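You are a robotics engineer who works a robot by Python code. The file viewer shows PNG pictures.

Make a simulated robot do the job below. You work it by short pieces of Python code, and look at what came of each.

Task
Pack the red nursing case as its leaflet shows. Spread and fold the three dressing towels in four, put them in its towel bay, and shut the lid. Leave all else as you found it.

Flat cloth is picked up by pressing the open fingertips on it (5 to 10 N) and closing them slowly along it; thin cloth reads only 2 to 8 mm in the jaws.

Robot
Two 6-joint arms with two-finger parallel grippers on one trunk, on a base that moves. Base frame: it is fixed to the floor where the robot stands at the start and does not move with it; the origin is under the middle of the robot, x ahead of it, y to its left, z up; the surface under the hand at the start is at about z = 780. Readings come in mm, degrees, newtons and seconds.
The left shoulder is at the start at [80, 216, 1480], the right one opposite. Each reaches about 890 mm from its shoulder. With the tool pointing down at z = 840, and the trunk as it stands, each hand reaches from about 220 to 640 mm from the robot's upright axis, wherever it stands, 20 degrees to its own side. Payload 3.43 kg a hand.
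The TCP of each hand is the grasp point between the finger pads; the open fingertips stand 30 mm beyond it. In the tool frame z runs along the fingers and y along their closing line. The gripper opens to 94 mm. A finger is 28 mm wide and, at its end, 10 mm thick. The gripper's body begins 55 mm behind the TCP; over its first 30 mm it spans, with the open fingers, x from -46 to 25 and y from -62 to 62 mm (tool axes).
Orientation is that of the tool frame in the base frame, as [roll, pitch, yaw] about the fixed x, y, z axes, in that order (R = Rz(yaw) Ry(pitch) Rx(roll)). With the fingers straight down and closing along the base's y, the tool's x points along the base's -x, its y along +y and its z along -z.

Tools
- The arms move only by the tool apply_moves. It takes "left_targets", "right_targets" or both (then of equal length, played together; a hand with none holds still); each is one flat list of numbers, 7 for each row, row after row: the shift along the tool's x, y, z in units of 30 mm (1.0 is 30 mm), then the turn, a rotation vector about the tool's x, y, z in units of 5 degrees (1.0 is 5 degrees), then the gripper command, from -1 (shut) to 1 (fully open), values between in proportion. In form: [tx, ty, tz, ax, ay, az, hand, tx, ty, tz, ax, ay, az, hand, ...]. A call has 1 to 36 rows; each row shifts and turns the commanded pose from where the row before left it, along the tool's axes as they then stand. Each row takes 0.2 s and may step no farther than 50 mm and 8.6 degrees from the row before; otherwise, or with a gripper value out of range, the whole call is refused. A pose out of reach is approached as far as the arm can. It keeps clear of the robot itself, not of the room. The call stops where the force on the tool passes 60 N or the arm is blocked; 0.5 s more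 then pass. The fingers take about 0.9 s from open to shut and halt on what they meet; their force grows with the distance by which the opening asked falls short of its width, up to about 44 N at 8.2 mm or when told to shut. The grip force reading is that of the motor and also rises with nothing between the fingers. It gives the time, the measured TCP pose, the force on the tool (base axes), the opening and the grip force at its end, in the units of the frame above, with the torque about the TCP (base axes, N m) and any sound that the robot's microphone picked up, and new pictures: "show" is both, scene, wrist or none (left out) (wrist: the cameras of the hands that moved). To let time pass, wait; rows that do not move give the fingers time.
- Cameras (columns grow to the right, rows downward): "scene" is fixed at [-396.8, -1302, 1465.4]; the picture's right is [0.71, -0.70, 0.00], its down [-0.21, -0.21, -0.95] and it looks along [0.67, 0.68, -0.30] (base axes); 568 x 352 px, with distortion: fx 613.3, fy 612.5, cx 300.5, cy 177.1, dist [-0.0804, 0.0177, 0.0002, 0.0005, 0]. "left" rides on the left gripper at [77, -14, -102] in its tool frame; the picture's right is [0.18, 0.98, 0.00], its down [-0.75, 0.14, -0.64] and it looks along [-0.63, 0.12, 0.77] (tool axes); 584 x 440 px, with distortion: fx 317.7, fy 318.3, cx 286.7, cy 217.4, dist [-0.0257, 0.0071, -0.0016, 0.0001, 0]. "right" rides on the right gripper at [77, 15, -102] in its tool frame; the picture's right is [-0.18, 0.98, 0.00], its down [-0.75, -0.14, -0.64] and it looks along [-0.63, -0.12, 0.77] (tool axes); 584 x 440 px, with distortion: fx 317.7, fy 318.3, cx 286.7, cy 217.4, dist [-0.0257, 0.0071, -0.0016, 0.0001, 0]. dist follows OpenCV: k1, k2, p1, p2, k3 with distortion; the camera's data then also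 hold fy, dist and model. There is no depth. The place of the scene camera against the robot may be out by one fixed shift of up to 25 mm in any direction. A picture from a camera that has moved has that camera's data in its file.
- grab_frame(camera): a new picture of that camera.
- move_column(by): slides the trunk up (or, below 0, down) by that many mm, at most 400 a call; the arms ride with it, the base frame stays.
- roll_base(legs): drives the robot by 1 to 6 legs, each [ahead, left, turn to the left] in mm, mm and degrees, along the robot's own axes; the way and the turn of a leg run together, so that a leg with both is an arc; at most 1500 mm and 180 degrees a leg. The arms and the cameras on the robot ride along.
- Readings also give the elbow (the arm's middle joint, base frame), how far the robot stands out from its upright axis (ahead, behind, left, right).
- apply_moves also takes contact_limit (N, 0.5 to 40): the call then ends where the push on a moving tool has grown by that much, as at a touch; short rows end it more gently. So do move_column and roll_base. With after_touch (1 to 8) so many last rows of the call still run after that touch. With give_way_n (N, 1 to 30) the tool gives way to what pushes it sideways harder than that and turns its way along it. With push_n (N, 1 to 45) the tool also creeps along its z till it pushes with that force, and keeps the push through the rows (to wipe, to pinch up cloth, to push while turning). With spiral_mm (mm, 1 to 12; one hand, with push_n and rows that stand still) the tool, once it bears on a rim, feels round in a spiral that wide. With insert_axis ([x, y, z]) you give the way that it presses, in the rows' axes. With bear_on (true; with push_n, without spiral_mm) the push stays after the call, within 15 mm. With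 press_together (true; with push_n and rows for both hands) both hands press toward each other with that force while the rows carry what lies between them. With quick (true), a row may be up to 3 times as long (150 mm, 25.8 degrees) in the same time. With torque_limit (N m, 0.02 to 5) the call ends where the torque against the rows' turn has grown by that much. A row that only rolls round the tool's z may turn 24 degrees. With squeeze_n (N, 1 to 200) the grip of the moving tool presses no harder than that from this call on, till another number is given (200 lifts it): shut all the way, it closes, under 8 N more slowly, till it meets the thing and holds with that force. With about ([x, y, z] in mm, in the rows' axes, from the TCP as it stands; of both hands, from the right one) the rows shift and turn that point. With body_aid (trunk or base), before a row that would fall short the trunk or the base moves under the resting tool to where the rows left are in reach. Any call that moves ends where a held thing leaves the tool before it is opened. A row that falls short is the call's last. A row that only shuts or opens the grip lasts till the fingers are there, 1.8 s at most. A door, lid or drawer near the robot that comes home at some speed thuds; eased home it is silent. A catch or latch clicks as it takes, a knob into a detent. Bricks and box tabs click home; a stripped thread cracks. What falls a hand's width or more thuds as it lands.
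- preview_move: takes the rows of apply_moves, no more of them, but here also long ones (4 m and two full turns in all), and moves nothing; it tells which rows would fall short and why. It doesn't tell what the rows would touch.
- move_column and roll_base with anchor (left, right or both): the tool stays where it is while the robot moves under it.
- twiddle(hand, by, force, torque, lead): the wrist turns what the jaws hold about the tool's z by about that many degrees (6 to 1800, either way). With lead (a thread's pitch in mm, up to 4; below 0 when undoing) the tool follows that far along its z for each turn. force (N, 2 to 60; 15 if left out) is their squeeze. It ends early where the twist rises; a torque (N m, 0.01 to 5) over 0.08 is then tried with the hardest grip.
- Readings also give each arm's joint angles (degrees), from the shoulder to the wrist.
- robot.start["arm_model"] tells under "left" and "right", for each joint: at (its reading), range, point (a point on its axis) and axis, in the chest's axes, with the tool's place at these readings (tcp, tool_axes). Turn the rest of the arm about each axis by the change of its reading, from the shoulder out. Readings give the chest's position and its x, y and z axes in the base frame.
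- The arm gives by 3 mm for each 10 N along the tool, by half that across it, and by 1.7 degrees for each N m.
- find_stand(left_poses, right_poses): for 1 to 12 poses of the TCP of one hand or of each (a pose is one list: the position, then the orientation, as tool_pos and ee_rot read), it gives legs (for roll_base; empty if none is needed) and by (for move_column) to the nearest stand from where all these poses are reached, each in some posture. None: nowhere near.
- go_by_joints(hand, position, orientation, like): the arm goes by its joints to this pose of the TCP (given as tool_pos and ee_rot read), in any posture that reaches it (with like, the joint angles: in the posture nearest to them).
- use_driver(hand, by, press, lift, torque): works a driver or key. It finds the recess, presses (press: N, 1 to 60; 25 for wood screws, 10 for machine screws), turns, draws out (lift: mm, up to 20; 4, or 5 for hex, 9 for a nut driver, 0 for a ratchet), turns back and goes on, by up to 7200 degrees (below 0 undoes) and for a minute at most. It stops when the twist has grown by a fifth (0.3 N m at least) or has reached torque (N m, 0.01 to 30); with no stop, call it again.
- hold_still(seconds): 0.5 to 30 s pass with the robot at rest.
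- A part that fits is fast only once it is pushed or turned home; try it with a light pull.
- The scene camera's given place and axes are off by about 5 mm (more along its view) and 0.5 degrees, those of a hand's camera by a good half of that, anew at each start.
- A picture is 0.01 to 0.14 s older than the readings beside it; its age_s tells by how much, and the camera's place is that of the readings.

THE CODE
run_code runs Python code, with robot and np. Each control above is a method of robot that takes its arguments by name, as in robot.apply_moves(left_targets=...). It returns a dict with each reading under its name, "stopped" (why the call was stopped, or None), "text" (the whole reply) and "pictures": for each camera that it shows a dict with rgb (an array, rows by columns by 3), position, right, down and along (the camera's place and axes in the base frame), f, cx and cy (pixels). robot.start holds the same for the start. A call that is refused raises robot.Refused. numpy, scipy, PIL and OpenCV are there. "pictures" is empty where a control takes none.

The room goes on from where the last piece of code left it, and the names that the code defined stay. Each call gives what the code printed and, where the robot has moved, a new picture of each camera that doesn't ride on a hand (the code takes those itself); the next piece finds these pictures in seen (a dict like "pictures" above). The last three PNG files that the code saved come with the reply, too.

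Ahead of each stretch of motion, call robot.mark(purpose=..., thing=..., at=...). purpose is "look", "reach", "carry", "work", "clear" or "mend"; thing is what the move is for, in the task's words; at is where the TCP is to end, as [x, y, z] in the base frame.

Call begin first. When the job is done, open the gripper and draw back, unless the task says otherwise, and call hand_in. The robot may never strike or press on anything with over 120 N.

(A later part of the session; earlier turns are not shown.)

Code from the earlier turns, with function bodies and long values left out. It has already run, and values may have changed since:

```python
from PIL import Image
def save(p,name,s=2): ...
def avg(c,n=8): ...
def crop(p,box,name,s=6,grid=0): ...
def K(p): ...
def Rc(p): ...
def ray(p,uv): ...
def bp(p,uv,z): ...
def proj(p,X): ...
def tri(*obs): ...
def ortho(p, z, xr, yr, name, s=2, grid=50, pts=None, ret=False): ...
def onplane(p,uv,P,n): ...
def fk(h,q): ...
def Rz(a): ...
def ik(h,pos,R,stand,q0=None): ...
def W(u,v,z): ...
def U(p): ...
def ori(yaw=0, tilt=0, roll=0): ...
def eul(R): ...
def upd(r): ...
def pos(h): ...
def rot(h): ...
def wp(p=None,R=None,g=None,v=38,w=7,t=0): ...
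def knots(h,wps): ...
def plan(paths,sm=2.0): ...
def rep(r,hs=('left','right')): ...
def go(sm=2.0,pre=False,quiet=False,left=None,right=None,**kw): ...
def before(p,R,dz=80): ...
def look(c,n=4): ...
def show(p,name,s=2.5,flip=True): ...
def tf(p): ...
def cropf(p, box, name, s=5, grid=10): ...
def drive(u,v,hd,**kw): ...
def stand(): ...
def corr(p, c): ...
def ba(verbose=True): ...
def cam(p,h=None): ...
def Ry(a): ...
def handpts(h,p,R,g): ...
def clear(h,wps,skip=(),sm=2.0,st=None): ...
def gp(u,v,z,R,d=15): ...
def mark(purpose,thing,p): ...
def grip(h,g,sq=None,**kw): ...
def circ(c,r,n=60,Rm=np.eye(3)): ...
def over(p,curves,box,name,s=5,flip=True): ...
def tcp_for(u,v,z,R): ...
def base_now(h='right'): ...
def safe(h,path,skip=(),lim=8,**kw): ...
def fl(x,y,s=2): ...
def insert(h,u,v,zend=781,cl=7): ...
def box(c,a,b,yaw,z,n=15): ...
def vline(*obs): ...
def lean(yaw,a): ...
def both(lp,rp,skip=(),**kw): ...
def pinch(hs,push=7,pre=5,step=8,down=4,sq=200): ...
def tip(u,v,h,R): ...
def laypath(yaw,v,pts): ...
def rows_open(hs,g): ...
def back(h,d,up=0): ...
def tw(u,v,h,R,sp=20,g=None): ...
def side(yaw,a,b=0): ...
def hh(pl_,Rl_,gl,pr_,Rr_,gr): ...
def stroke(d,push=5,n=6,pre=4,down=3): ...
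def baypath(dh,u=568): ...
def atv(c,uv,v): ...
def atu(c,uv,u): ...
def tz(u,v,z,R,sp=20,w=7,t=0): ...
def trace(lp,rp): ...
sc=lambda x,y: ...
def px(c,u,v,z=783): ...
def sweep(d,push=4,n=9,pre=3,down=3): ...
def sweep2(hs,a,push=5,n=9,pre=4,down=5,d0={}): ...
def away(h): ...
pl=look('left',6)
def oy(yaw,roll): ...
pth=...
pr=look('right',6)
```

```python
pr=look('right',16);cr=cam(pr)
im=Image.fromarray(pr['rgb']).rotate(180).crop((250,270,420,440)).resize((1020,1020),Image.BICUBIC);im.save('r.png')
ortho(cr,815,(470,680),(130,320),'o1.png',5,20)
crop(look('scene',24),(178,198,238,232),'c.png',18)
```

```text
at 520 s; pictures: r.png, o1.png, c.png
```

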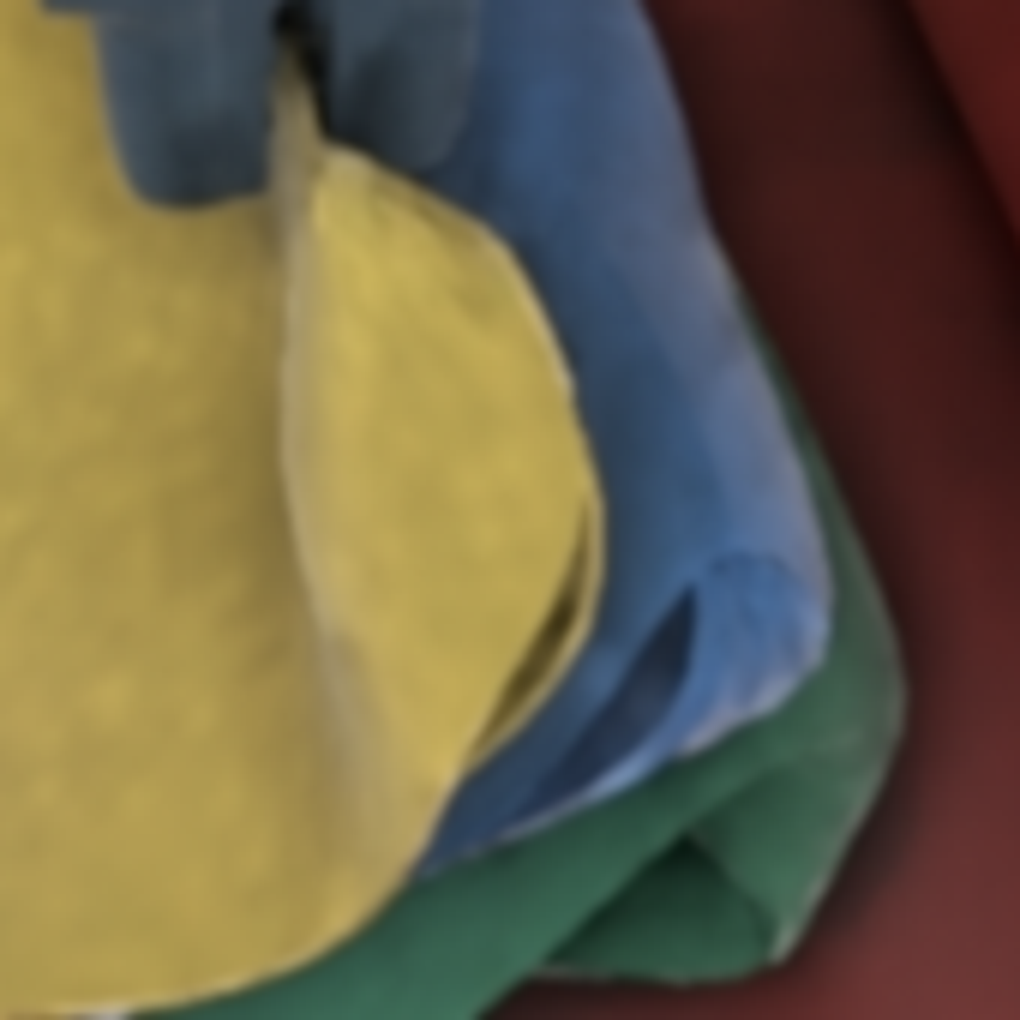

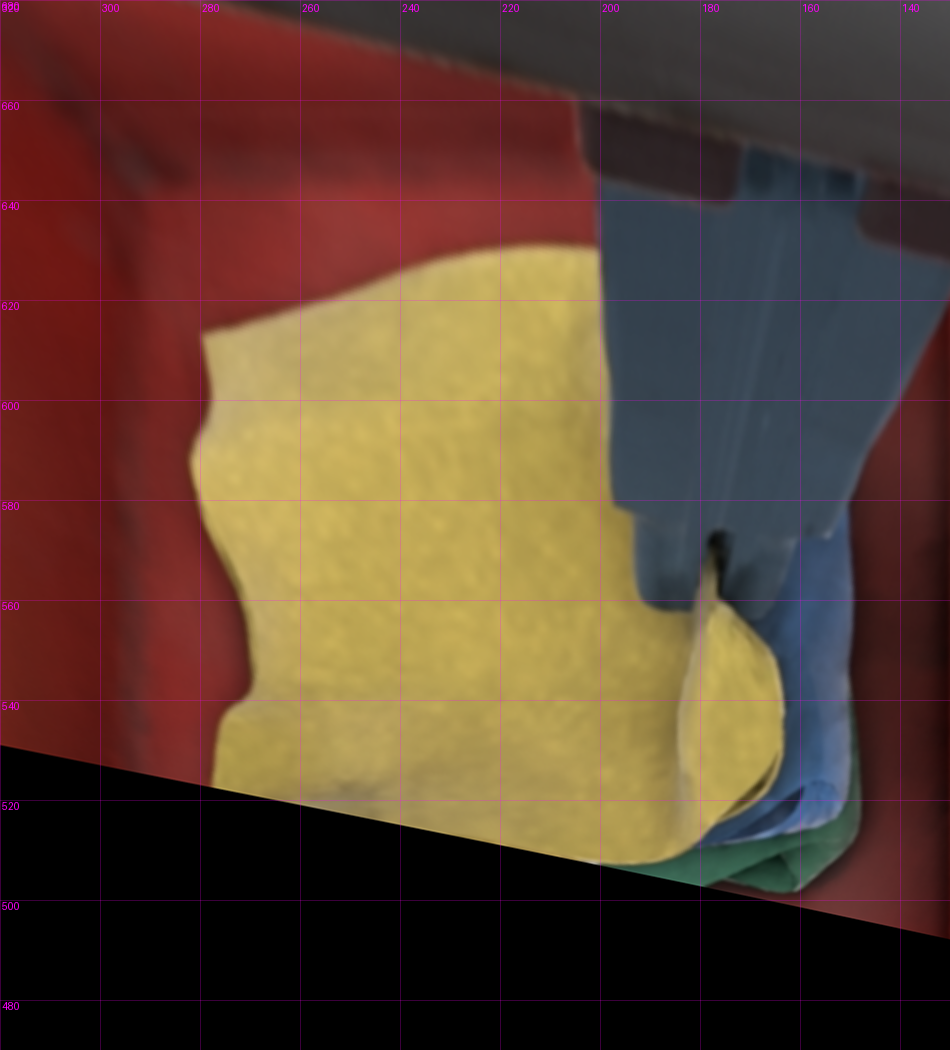

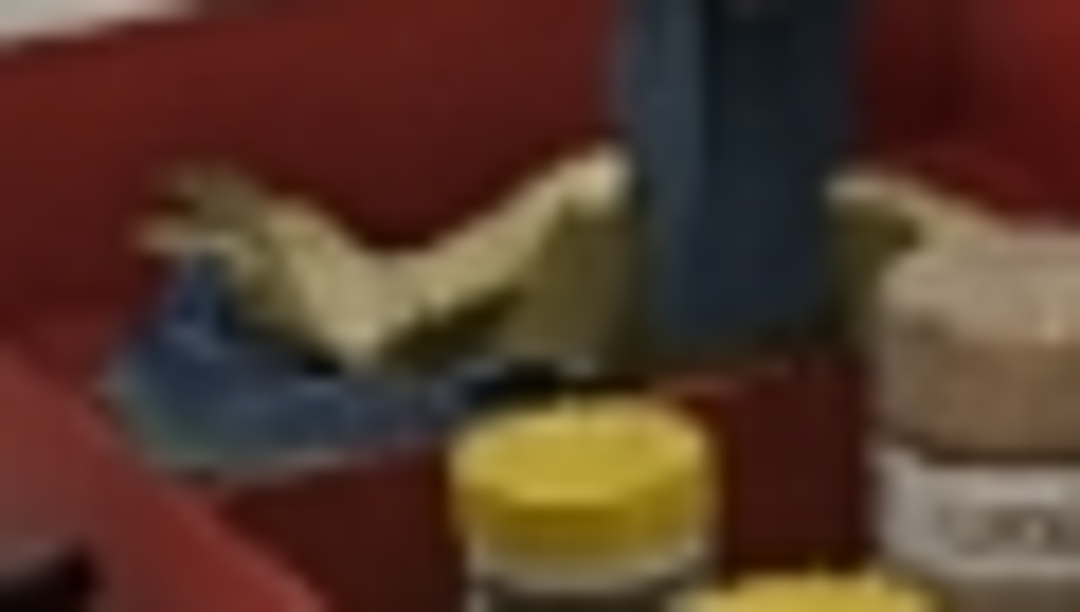

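```python
mark('clear','yellow towel',W(505,240,950))
grip('right',18)
r=safe('right',[tw(568,166,54,ori(0,0,12),7,18),tw(565,168,76,ori(0,0,10),12),tw(550,190,118,ori(0,0,5),20),wp(W(505,240,950),ori(0,6,0),40,v=26)])
pr=look('right',8); show(pr,'r.png',2);cr=cam(pr)
ortho(cr,815,(440,700),(100,340),'o1.png',3.6,20)
crop(look('scene',16),(160,185,260,245),'c.png',11)
```

```text
t 520.5 stopped: None
  right uvz [568.6 171.5 851.9] yaw/tilt/roll [-0.1  0.1 12.3] F [0.1 1.3 0.2] gap 17.5 gf 0.0
  > right joints allow a turn about the tool's z of: [190.0, -140.0]
right 12 rows; ik err 0.0 {'div': (9, 2, 11), 'wash': (23, 0, 40), 'crepeA': (34, 3, 9)} q [  12.9    6.9    0.    99.7    1.4 -100.7  -13. ]
12 every row is in reach
t 523.8 stopped: None
  right uvz [504.6 240.2 949.7] yaw/tilt/roll [ 0.2  6.  -0.1] F [ 0.5  0.6 -0.5] gap 40.5 gf 0.0
  > right joints allow a turn about the tool's z of: [180.0, -150.0]
at 524 s; pictures: scene, r.png, o1.png, c.png
```

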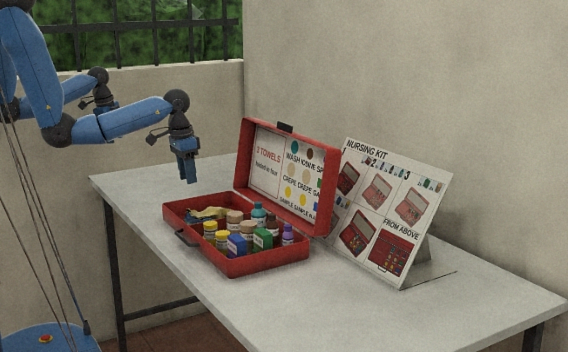

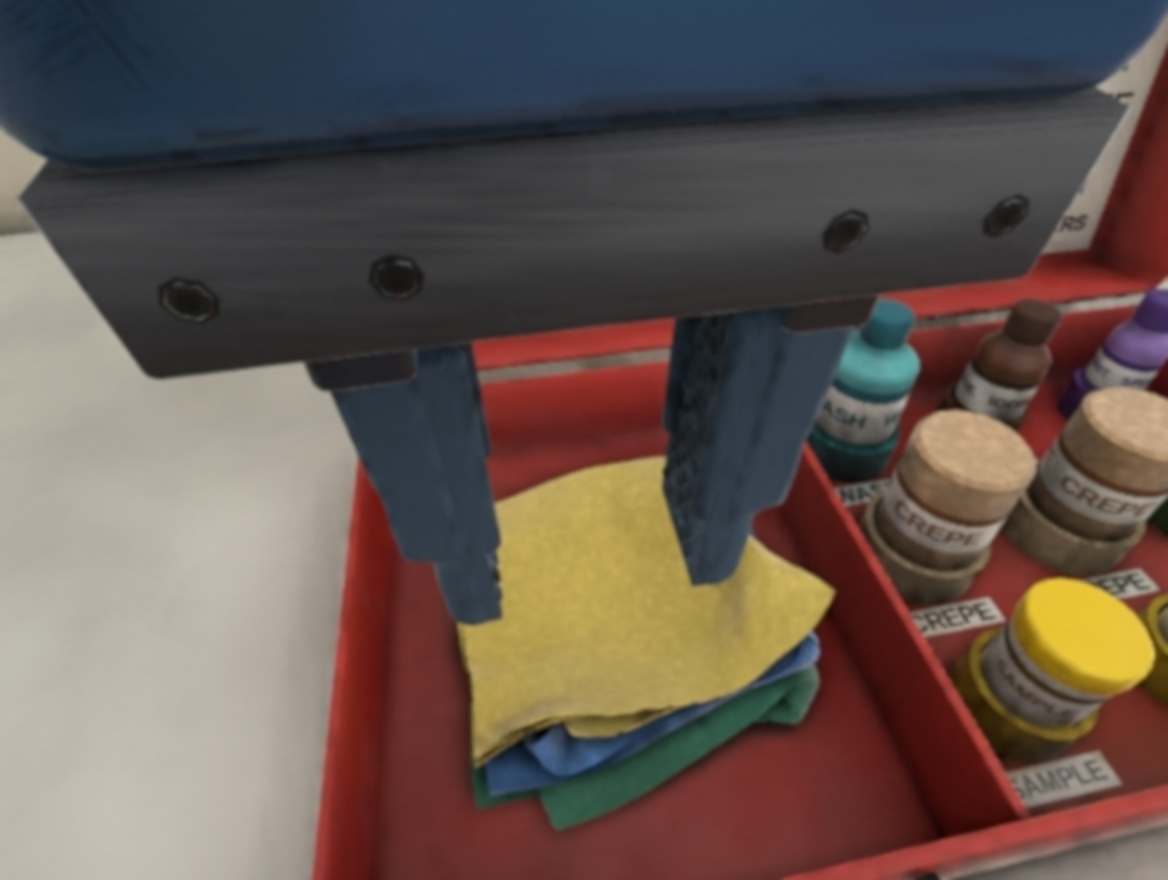

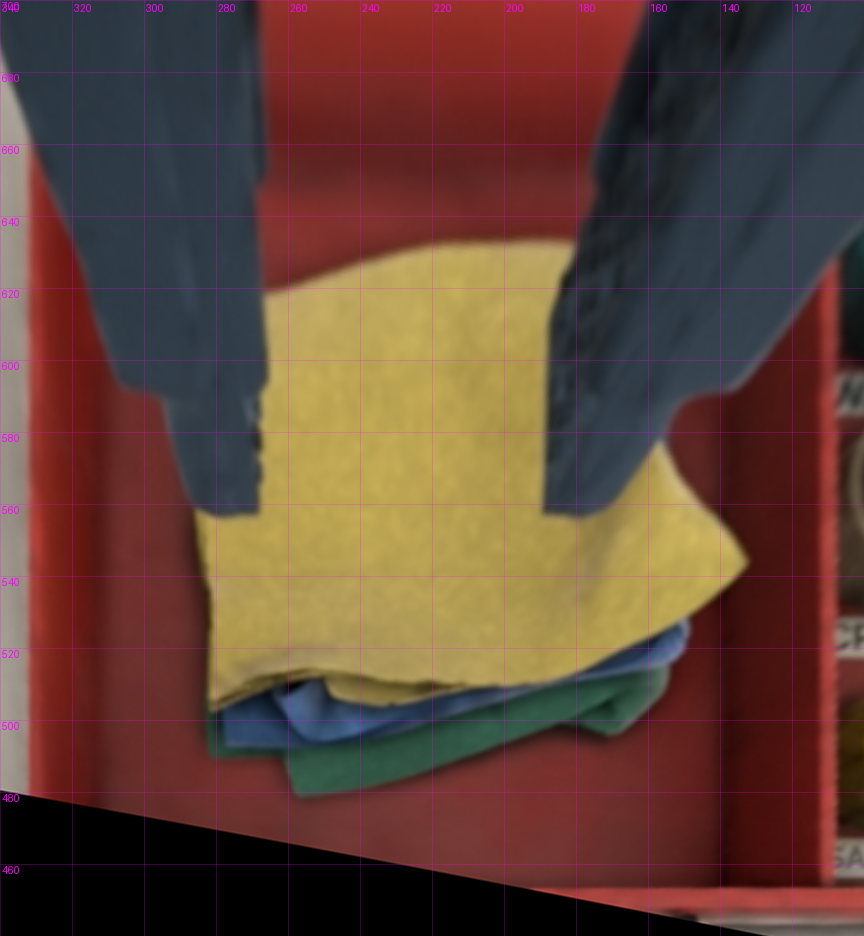

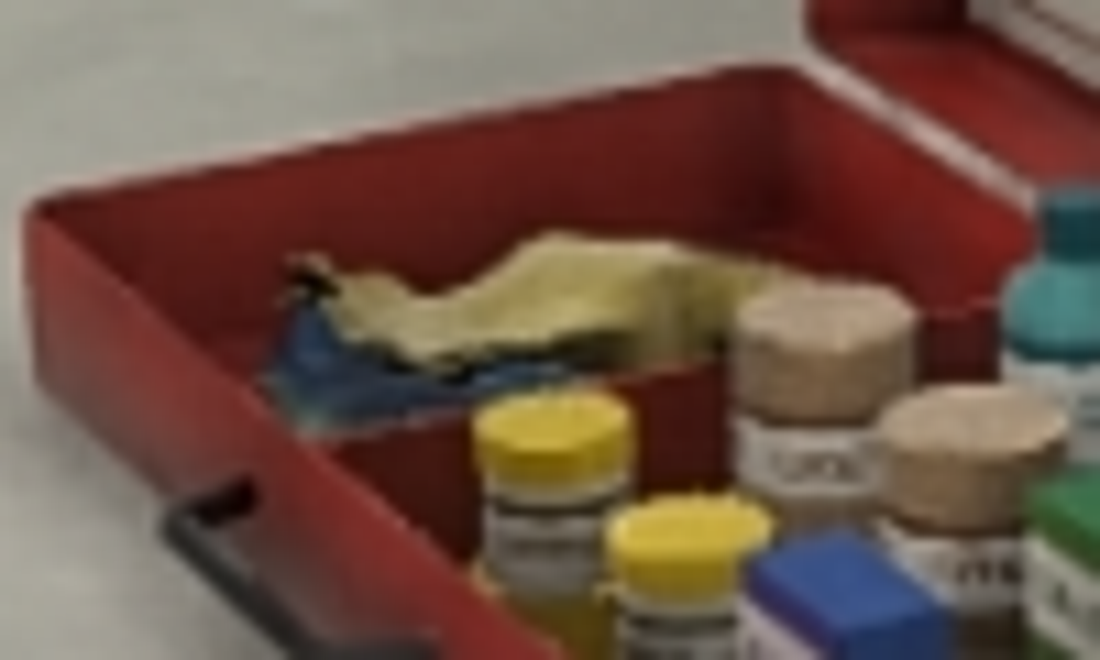

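```python
ps=look('scene',16);cs=cam(ps);sc=lambda x,y:(160+x/11-.5,185+y/11-.5)
print(tri((cr,fl(835,592)),(cs,sc(630,335))))
print(tri((cr,fl(476,765)),(cs,sc(300,262))))
for v in(160,175,200,240,280): print(v,atv(cs,sc(550,233),v).round(),atv(cs,sc(670,242),v).round(),atv(cs,sc(780,270),v).round())
im=Image.fromarray(pr['rgb']).rotate(180).crop((215,215,435,425)).resize((1100,1050),Image.BICUBIC);im.save('r.png')
```

```text
(array([540. , 140.3, 834.4]), [6.700687146176951, 6.70068714617703])
(array([505.9, 280. , 819.5]), [4.1187530622150526, 4.118753062215156])
160 [533. 160. 862.] [567. 160. 853.] [599. 160. 839.]
175 [540. 175. 856.] [574. 175. 847.] [606. 175. 833.]
200 [550. 200. 846.] [585. 200. 837.] [618. 200. 823.]
240 [568. 240. 830.] [603. 240. 821.] [636. 240. 806.]
280 [585. 280. 815.] [621. 280. 805.] [655. 280. 790.]
at 524 s; pictures: r.png
```

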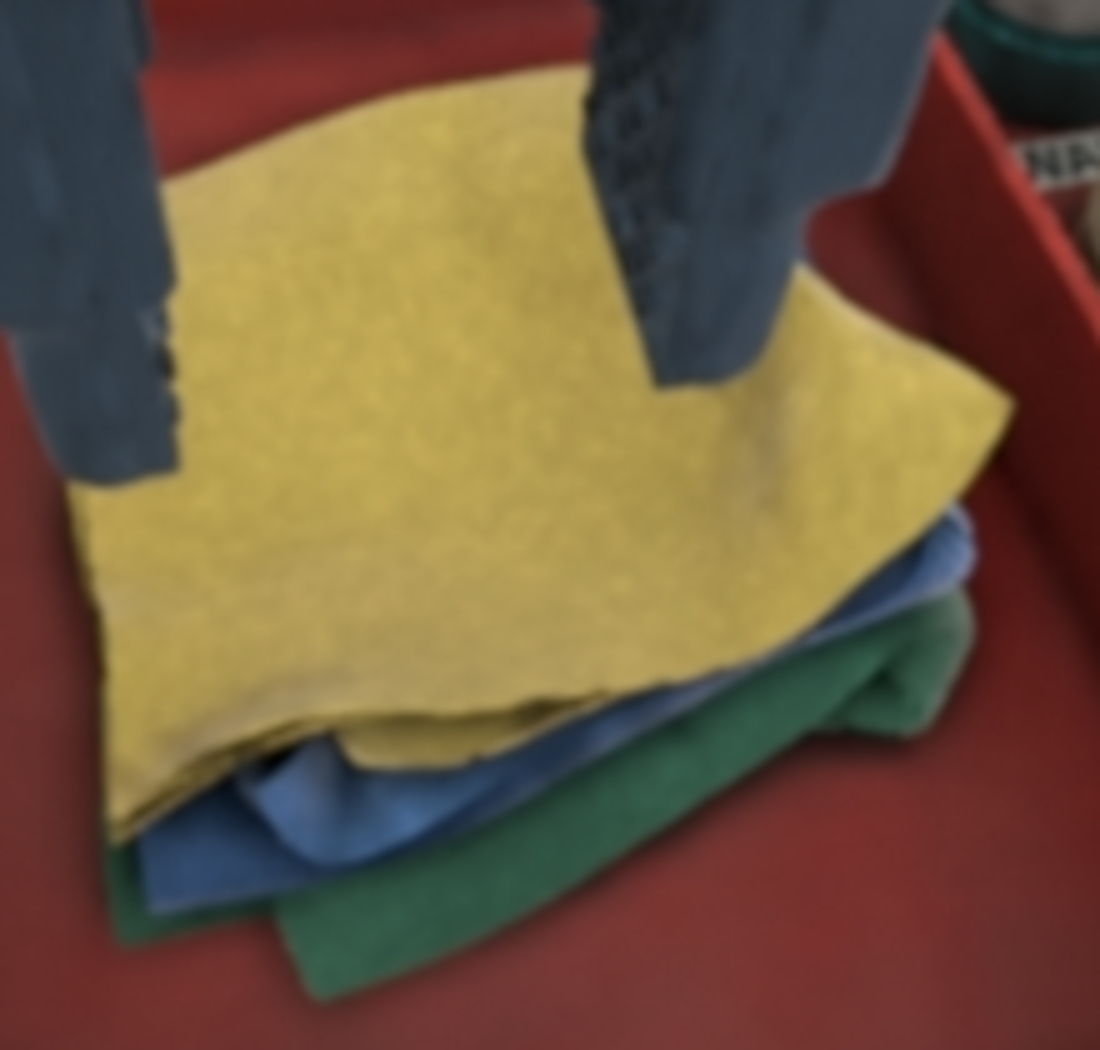

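```python
mark('work','yellow towel',W(575,168,832))
rp=[wp(W(560,185,915),ori(-70),80,v=16,w=8),wp(W(575,168,872),ori(-90),88,v=14,w=8)]
clear('right',rp+[wp(W(575,168,826))])
r=safe('right',rp)
if r:
    pr=look('right',6); show(pr,'r.png',2)
```

```text
right 16 rows; ik err 0.0 {'lid': (43, 15, 33), 'caseB': (34, 15, 29), 'div': (28, 15, 0), 'wash': (27, 15, 44), 'crepeA': (33, 15, 42)} q [ 18.5  29.    0.   44.7  -0.  -73.8  71. ]
right 15 rows; ik err 0.0 {'caseB': (42, 14, 29), 'div': (28, 14, 0)} q [ 18.5  25.6   0.   59.   -0.  -84.7  71. ]
15 every row is in reach
t 527.3 stopped: None
  right uvz [575.3 168.5 872.3] yaw/tilt/roll [-89.9   0.1   0. ] F [0.1 0.4 1.4] gap 88.6 gf 0.1
  > right joints allow a turn about the tool's z of: [100.0, -240.0]
at 527 s; pictures: scene, r.png
```

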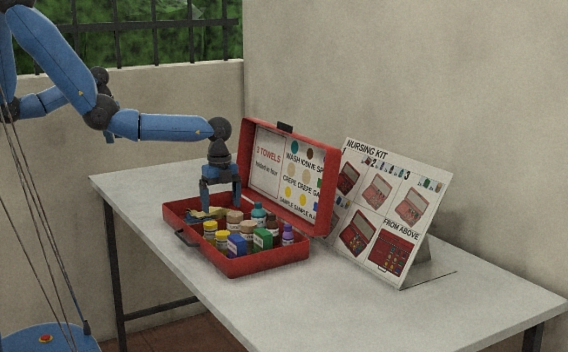

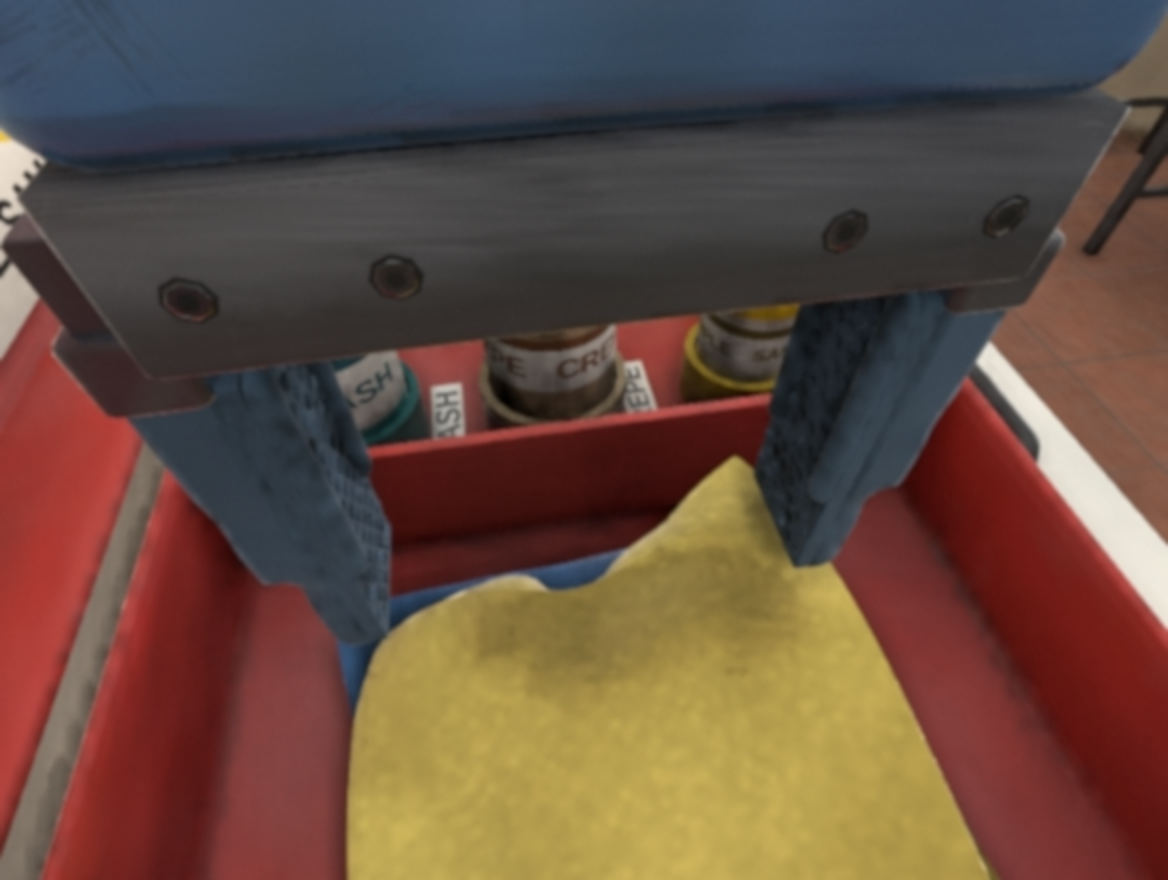

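```python
cr0=cr;cr=cam(pr)
print(tri((cr,fl(737,457)),(cr0,fl(835,592))))
for z in(810,825):
    print(z,[bp(cr,fl(*q),z).round().tolist() for q in[(600,580),(520,576),(400,622),(358,690),(835,570)]])
ortho(cr,815,(480,680),(110,260),'o1.png',5,20)
```

```text
(array([529.8, 146.2, 838.7]), [0.6702558591509513, 0.6702558591510575])
810 [[570.0, 161.0, 810.0], [592.0, 156.0, 810.0], [625.0, 164.0, 810.0], [636.0, 180.0, 810.0], [503.0, 171.0, 810.0]]
825 [[572.0, 169.0, 825.0], [592.0, 164.0, 825.0], [622.0, 171.0, 825.0], [631.0, 186.0, 825.0], [511.0, 177.0, 825.0]]
at 527 s; pictures: o1.png
```

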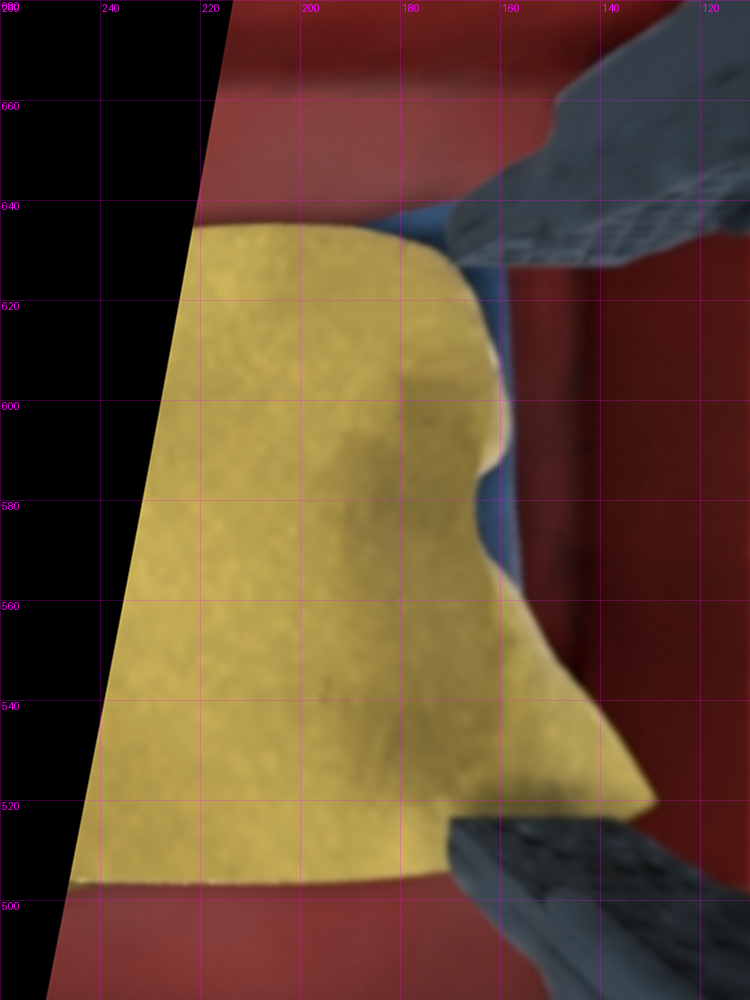

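```python
r=go(right=[wp(W(572,167,868),ori(-90),68,v=3,t=2),wp(W(571,166,822),ori(-90),68,v=5)],contact_limit=6)
pr=look('right',6); show(pr,'r.png',2)
```

```text
t 530.4 stopped: None
  right uvz [571.2 166.1 824.2] yaw/tilt/roll [-90.    0.1   0.1] F [-1.7  1.2  5.3] gap 68.3 gf 0.0
  > right joints allow a turn about the tool's z of: [100.0, -240.0]
at 531 s; pictures: scene, r.png
```

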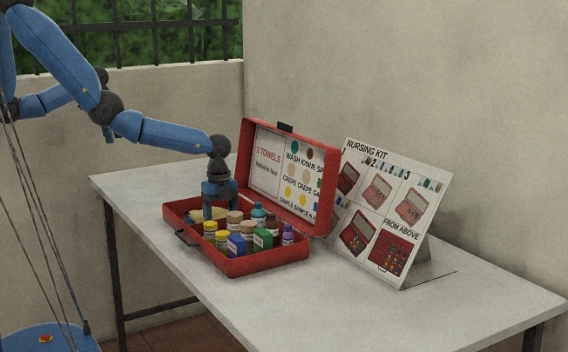

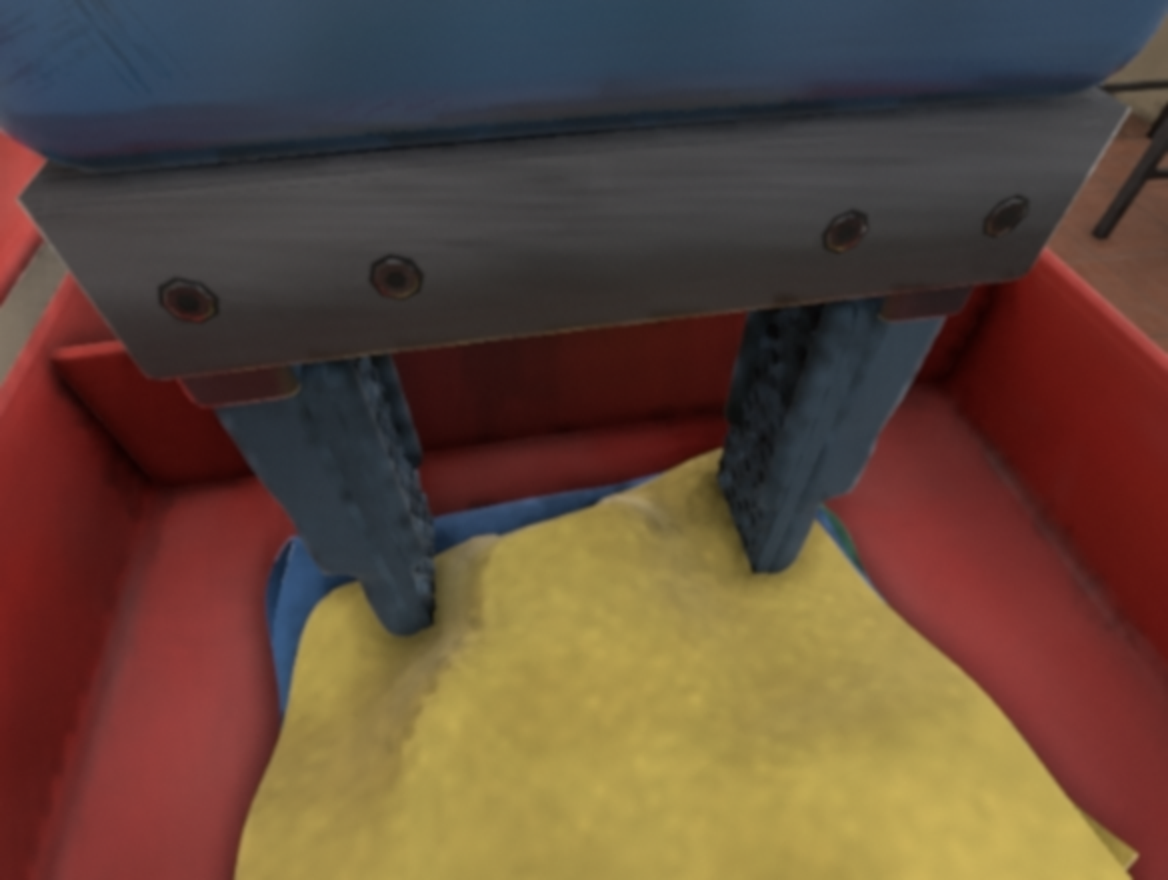

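```python
def lidp(th,r,d,tilt,v=88,H=(688,843),yaw=-90):
    a=np.radians(th);R=lean(yaw,tilt)
    return W(H[0]-r*np.cos(a)+d*np.sin(a),v,H[1]+r*np.sin(a)+d*np.cos(a))-30*R[:,2],R
pth=[wp(W(572,170,900),g=50),wp(W(640,140,1060),lean(-90,14)),wp(W(725,100,1150),lean(-90,18))]+[wp(*lidp(th,240,8,t)) for th,t in[(102,12),(85,18),(65,30),(45,42),(25,55),(8,65)]]
clear('right',pth,skip=('lid','latch'));t=go(right=pth[:6],pre=True)
for th,t in[(102,12),(85,18),(65,30),(45,42),(25,55),(8,65)]:
    p,R=lidp(th,240,8,t);print(th,go(right=[wp(p,R,v=48,w=8.5)],pre=True)[-0:0],ik('right',p,R,stand())[:2])
```

```text
right 25 rows; ik err 0.0 {'caseF': (18, 24, 3), 'div': (24, 24, 3), 'wash': (29, 0, 44), 'crepeA': (37, 0, 42), 'sA': (38, 24, 0)} q [ 59.7  -9.2   0.   86.3  68.4 -57.8   0.2]
18 every row is in reach
10 every row is in reach
102  (array([ 21.7,  57.6,   0. ,  41.7,   4.5, -88.2,  68.1]), np.float64(3.0095533817708726e-13))
9 every row is in reach
85  (array([  25.3,   39.3,    0. ,   77.2,    7.9, -100.2,   66.7]), np.float64(6.720647673978962e-13))
8 every row is in reach
65  (array([ 32.3,  20.4,   0. , 102.2,  15.8, -96.5,  62.6]), np.float64(2.4009782823397945e-13))
7 every row is in reach
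45  (array([ 41.8,   3.2,   0. , 111.4,  27. , -81.9,  51.8]), np.float64(4.131010353440417e-12))
9 every row is in reach
25  (array([ 52.7,  -8.3,   0. , 104.3,  46.5, -64.6,  28.2]), np.float64(1.6204030600152704e-12))
10 every row is in reach
8  (array([ 59.7,  -9.2,   0. ,  86.3,  68.4, -57.8,   0.2]), np.float64(1.7190273734285625e-13))
at 531 s; pictures: scene
```

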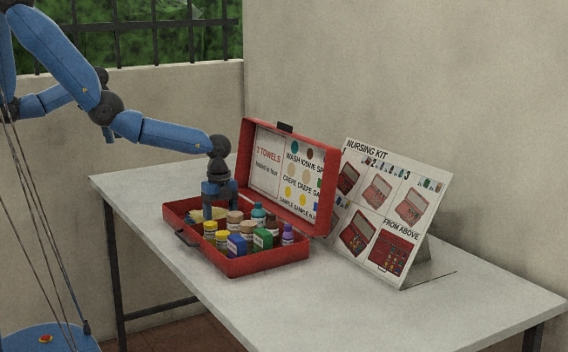

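```python
mark('reach','lid',W(740,88,1110))
r=safe('right',[wp(W(571,166,850),g=68,v=12),wp(W(585,215,985),lean(-90,6),60,v=30)])
pr=look('right',8); show(pr,'r.png',2);cr=cam(pr)
crop(look('scene',16),(150,110,340,280),'c.png',6)
```

```text
right 9 rows; ik err 0.0 {'div': (26, 1, 1), 'wash': (26, 0, 44), 'crepeA': (32, 0, 42)} q [  13.6   21.     0.    86.4    1.5 -101.6   76.3]
9 every row is in reach
t 533.0 stopped: None
  right uvz [585.1 213.9 982.8] yaw/tilt/roll [-89.9  -0.3   5.8] F [ 1.   2.4 -0.9] gap 61.5 gf 0.1
  > right joints allow a turn about the tool's z of: [90.0, -240.0]
at 533 s; pictures: scene, r.png, c.png
```

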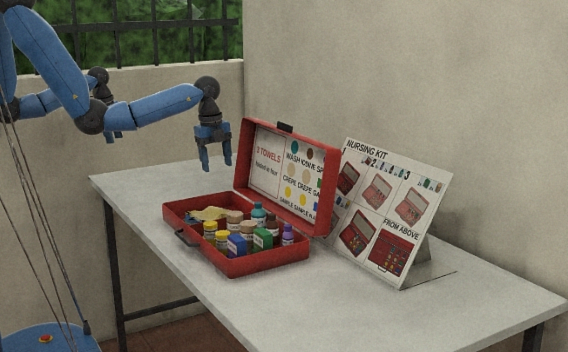

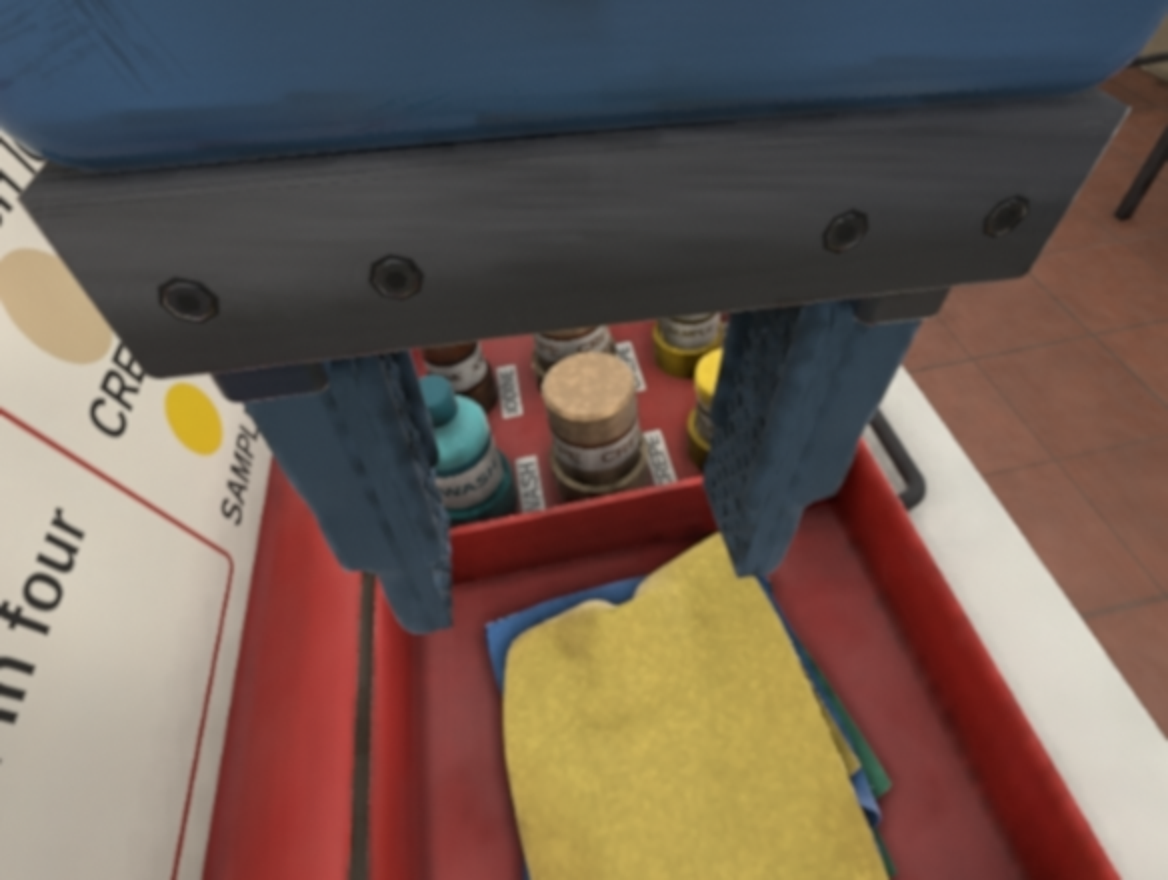

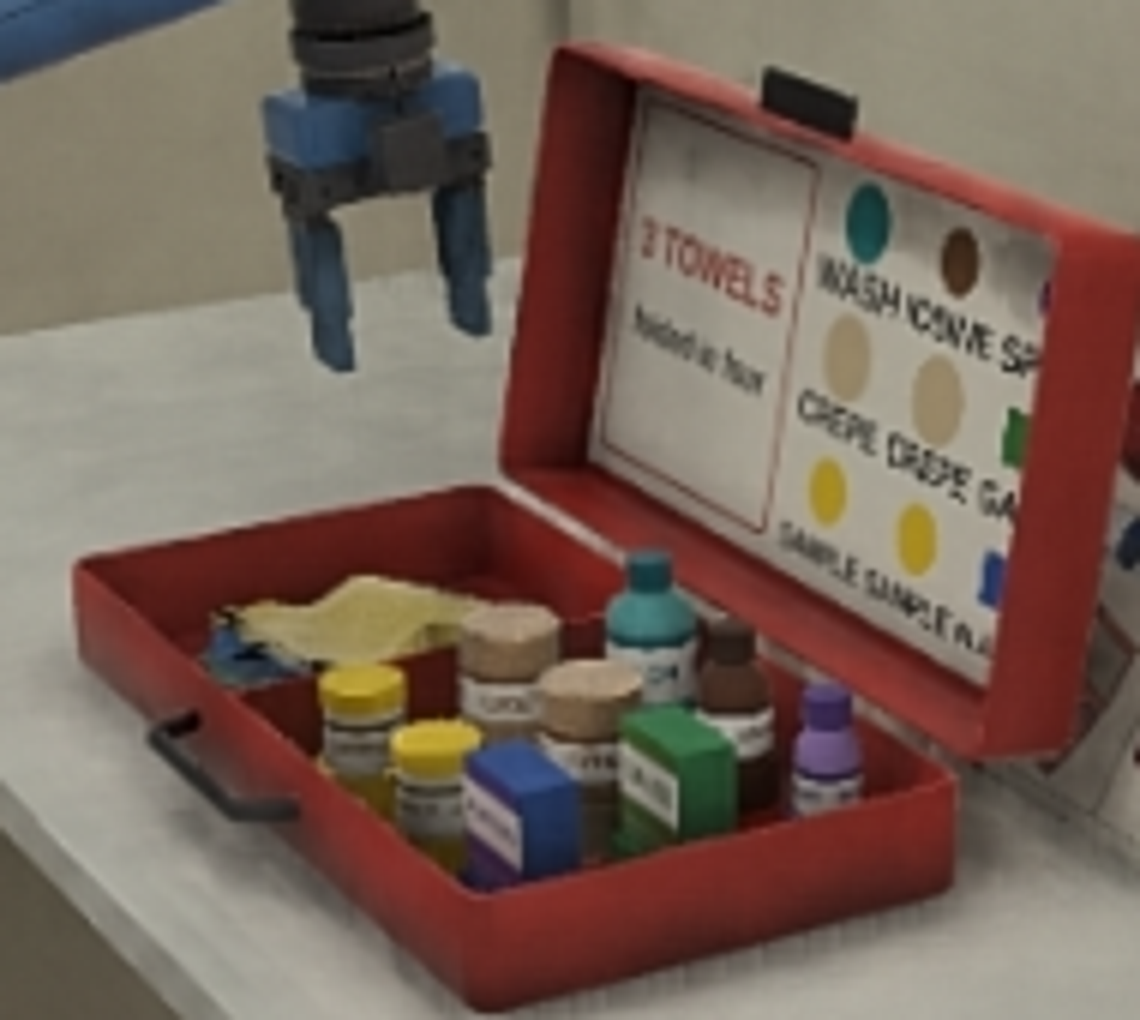

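```python
r=safe('right',[wp(W(640,160,1115),lean(-90,14),44,v=34),wp(W(725,95,1160),lean(-90,14),40,v=26)])
pr=look('right',8); show(pr,'r.png',2);cr=cam(pr)
ps=look('scene',16);cs=cam(ps);crop(ps,(255,95,315,145),'c.png',18)
```

```text
right 11 rows; ik err 0.0 {'latch': (28, 7, 21)} q [ 21.8  54.1   0.   58.4   5.3 -99.5  69.2]
11 every row is in reach
t 535.7 stopped: None
  right uvz [ 723.8   95.1 1160.2] yaw/tilt/roll [-90.2  -0.   14.2] F [-0.8  1.7  1. ] gap 39.4 gf 0.0
  > right joints allow a turn about the tool's z of: [100.0, -240.0]
at 536 s; pictures: scene, r.png, c.png
```

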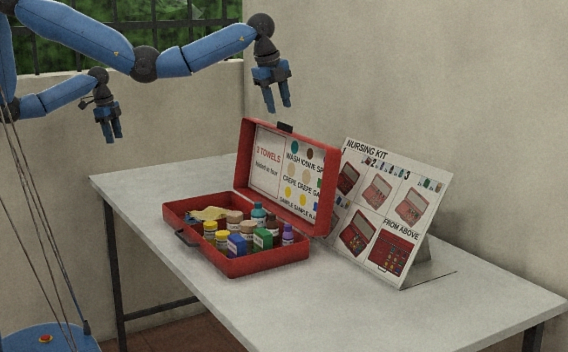

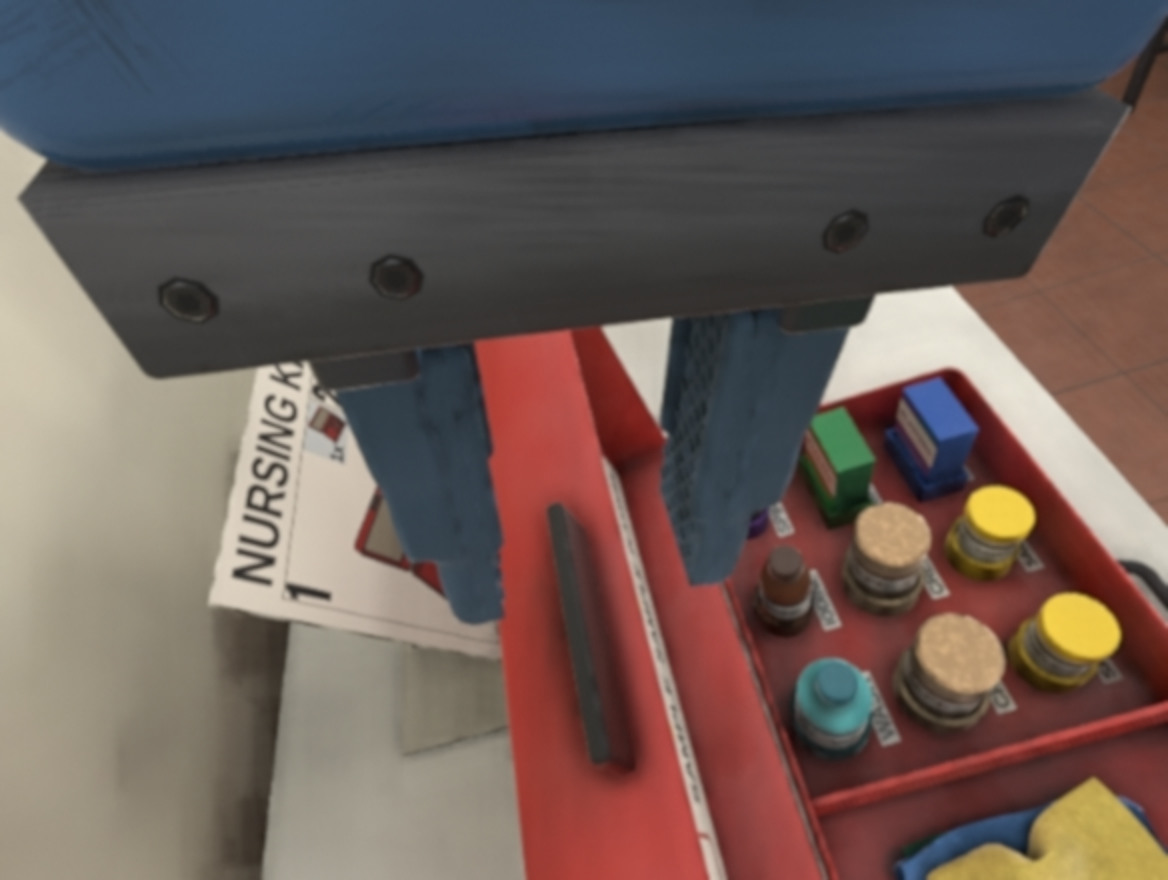

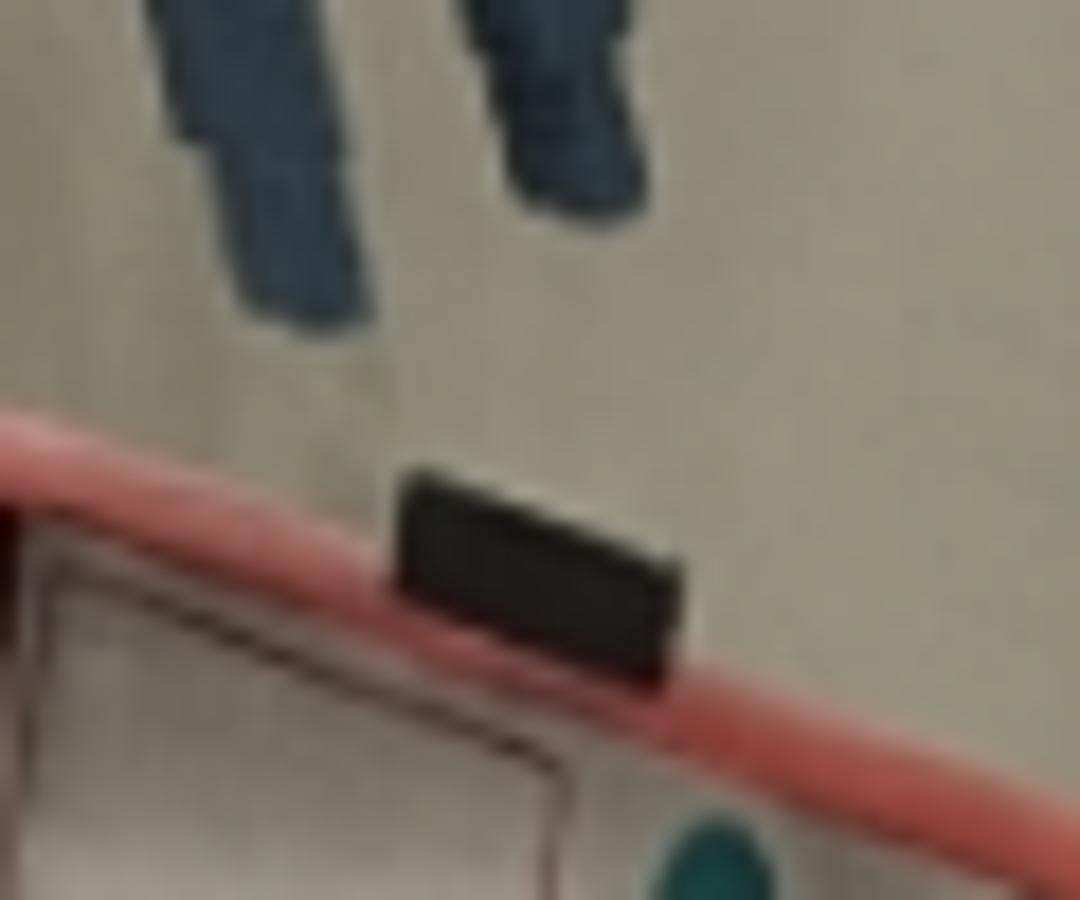

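```python
sc=lambda x,y:(255+x/18-.5,95+y/18-.5)
print('tab top left',tri((cr,fl(599,762)),(cs,sc(415,470))))
print('tab top right',tri((cr,fl(555,505)),(cs,sc(675,562))))
print('tab root left front',tri((cr,fl(633,768)),(cs,sc(393,588))))
print('tab root right front',tri((cr,fl(586,528)),(cs,sc(660,692))))
im=Image.fromarray(pr['rgb']).rotate(180).crop((230,220,430,440)).resize((1000,1100),Image.BICUBIC);im.save('r.png')
for z in(1065,1070,1075): print(z,[bp(cr,fl(*q),z).round(1).tolist() for q in[(700,860),(650,650),(520,860),(502,650)]])
for z in(843,):print([bp(cr,fl(*q),z).round(1).tolist() for q in[(770,720),(790,720),(810,850),(830,850),(1165,690),(1060,520)]])
sc2=lambda x,y:(150+x/6-.5,110+y/6-.5)
for n,q,v in[('lid rim bottom R',(982,755),-143),('case back top R',(955,780),-143),('lid rim top R',(1060,232),-143),('case front top R',(480,898),-143),('lid back bottom R',(1065,745),-143),('lid rim bottom L',(502,472),322),('lid rim top L',(558,48),322),('case front L',(78,565),322),('handle',(152,735),140),('handle2',(232,812),40)]: print(n,atv(cs,sc2(*q),v).round(1))
```

```text
tab top left (array([ 744.7,  132.3, 1091.3]), [0.21523994562645823, 0.2152399456268693])
tab top right (array([ 744.6,   53.5, 1091. ]), [0.6458150414833526, 0.6458150414831071])
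tab root left front (array([ 739.7,  131.6, 1072.6]), [0.09593647461920636, 0.09593647461904446])
tab root right front (array([ 739.9,   52.1, 1070.9]), [1.6415909154893, 1.6415909154890906])
1065 [[728.6, 155.2, 1065.0], [727.7, 98.8, 1065.0], [776.4, 144.8, 1065.0], [775.2, 85.2, 1065.0]]
1070 [[728.2, 155.6, 1070.0], [727.3, 100.6, 1070.0], [774.8, 145.5, 1070.0], [773.6, 87.4, 1070.0]]
1075 [[727.8, 156.0, 1075.0], [726.9, 102.5, 1075.0], [773.1, 146.2, 1075.0], [772.0, 89.6, 1075.0]]
[[685.5, 77.3, 843.0], [674.3, 80.2, 843.0], [688.4, 144.9, 843.0], [678.3, 147.2, 843.0], [476.7, 116.9, 843.0], [464.8, 9.1, 843.0]]
lid rim bottom R [ 689.5 -143.   844.9]
case back top R [ 675.7 -143.   836.3]
lid rim top R [ 726.2 -143.  1073.6]
case front top R [ 449.4 -143.   836.2]
lid back bottom R [ 733.  -143.   839.9]
lid rim bottom L [687.  322.  841.6]
lid rim top L [ 727.   322.  1068.2]
case front L [449.4 322.  833.9]
handle [417.7 140.  813. ]
handle2 [416.4  40.  812.3]
at 536 s; pictures: r.png
```

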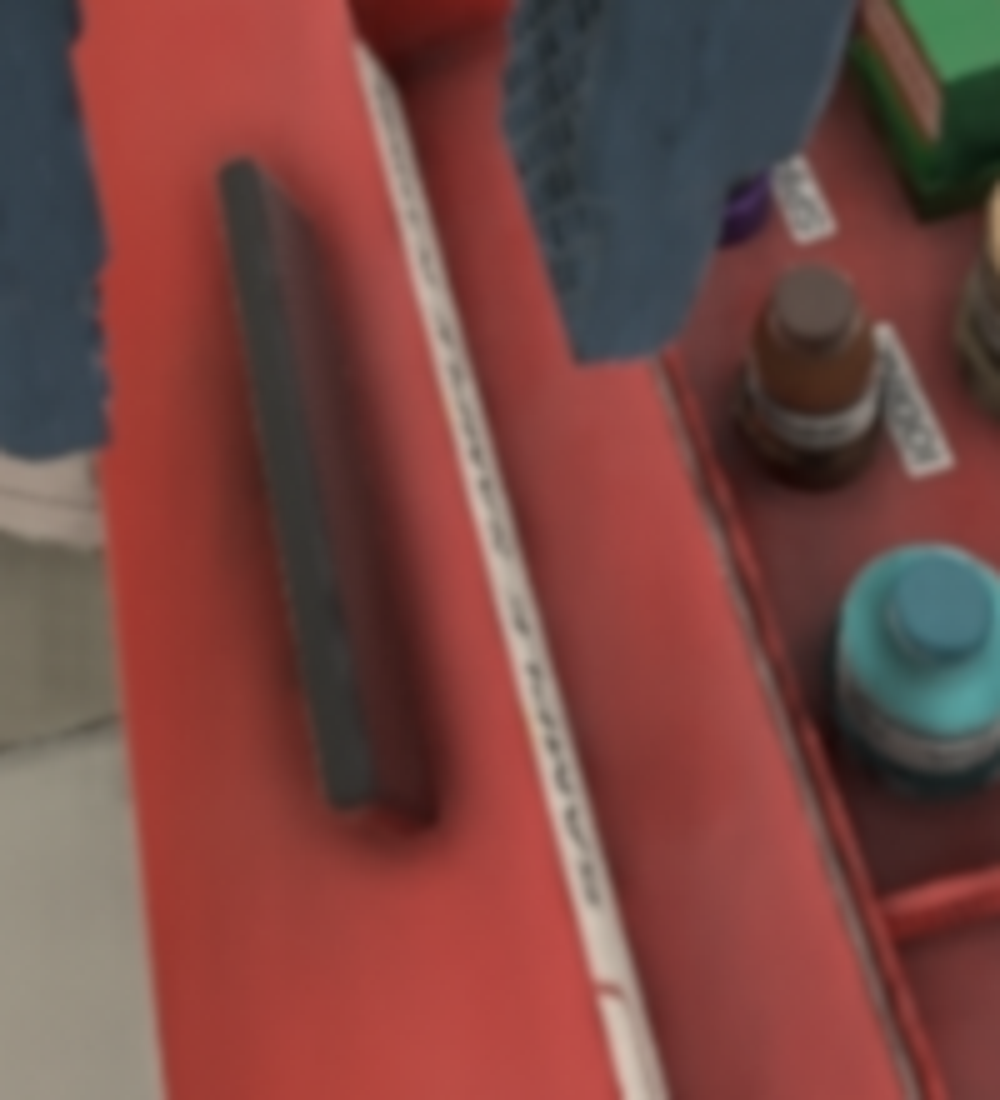

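```python
print(U(pos('right')), rot('right'))
ps=look('scene',8)
show(ps,'s.png',2)
pr=look('right',4)
show(pr,'r.png',2)
```

```text
[ 723.8   95.1 1160.2] [[ 0.2  0.9  0.2]
 [ 1.  -0.2 -0.1]
 [ 0.   0.2 -1. ]]
at 536 s; pictures: s.png, r.png
```

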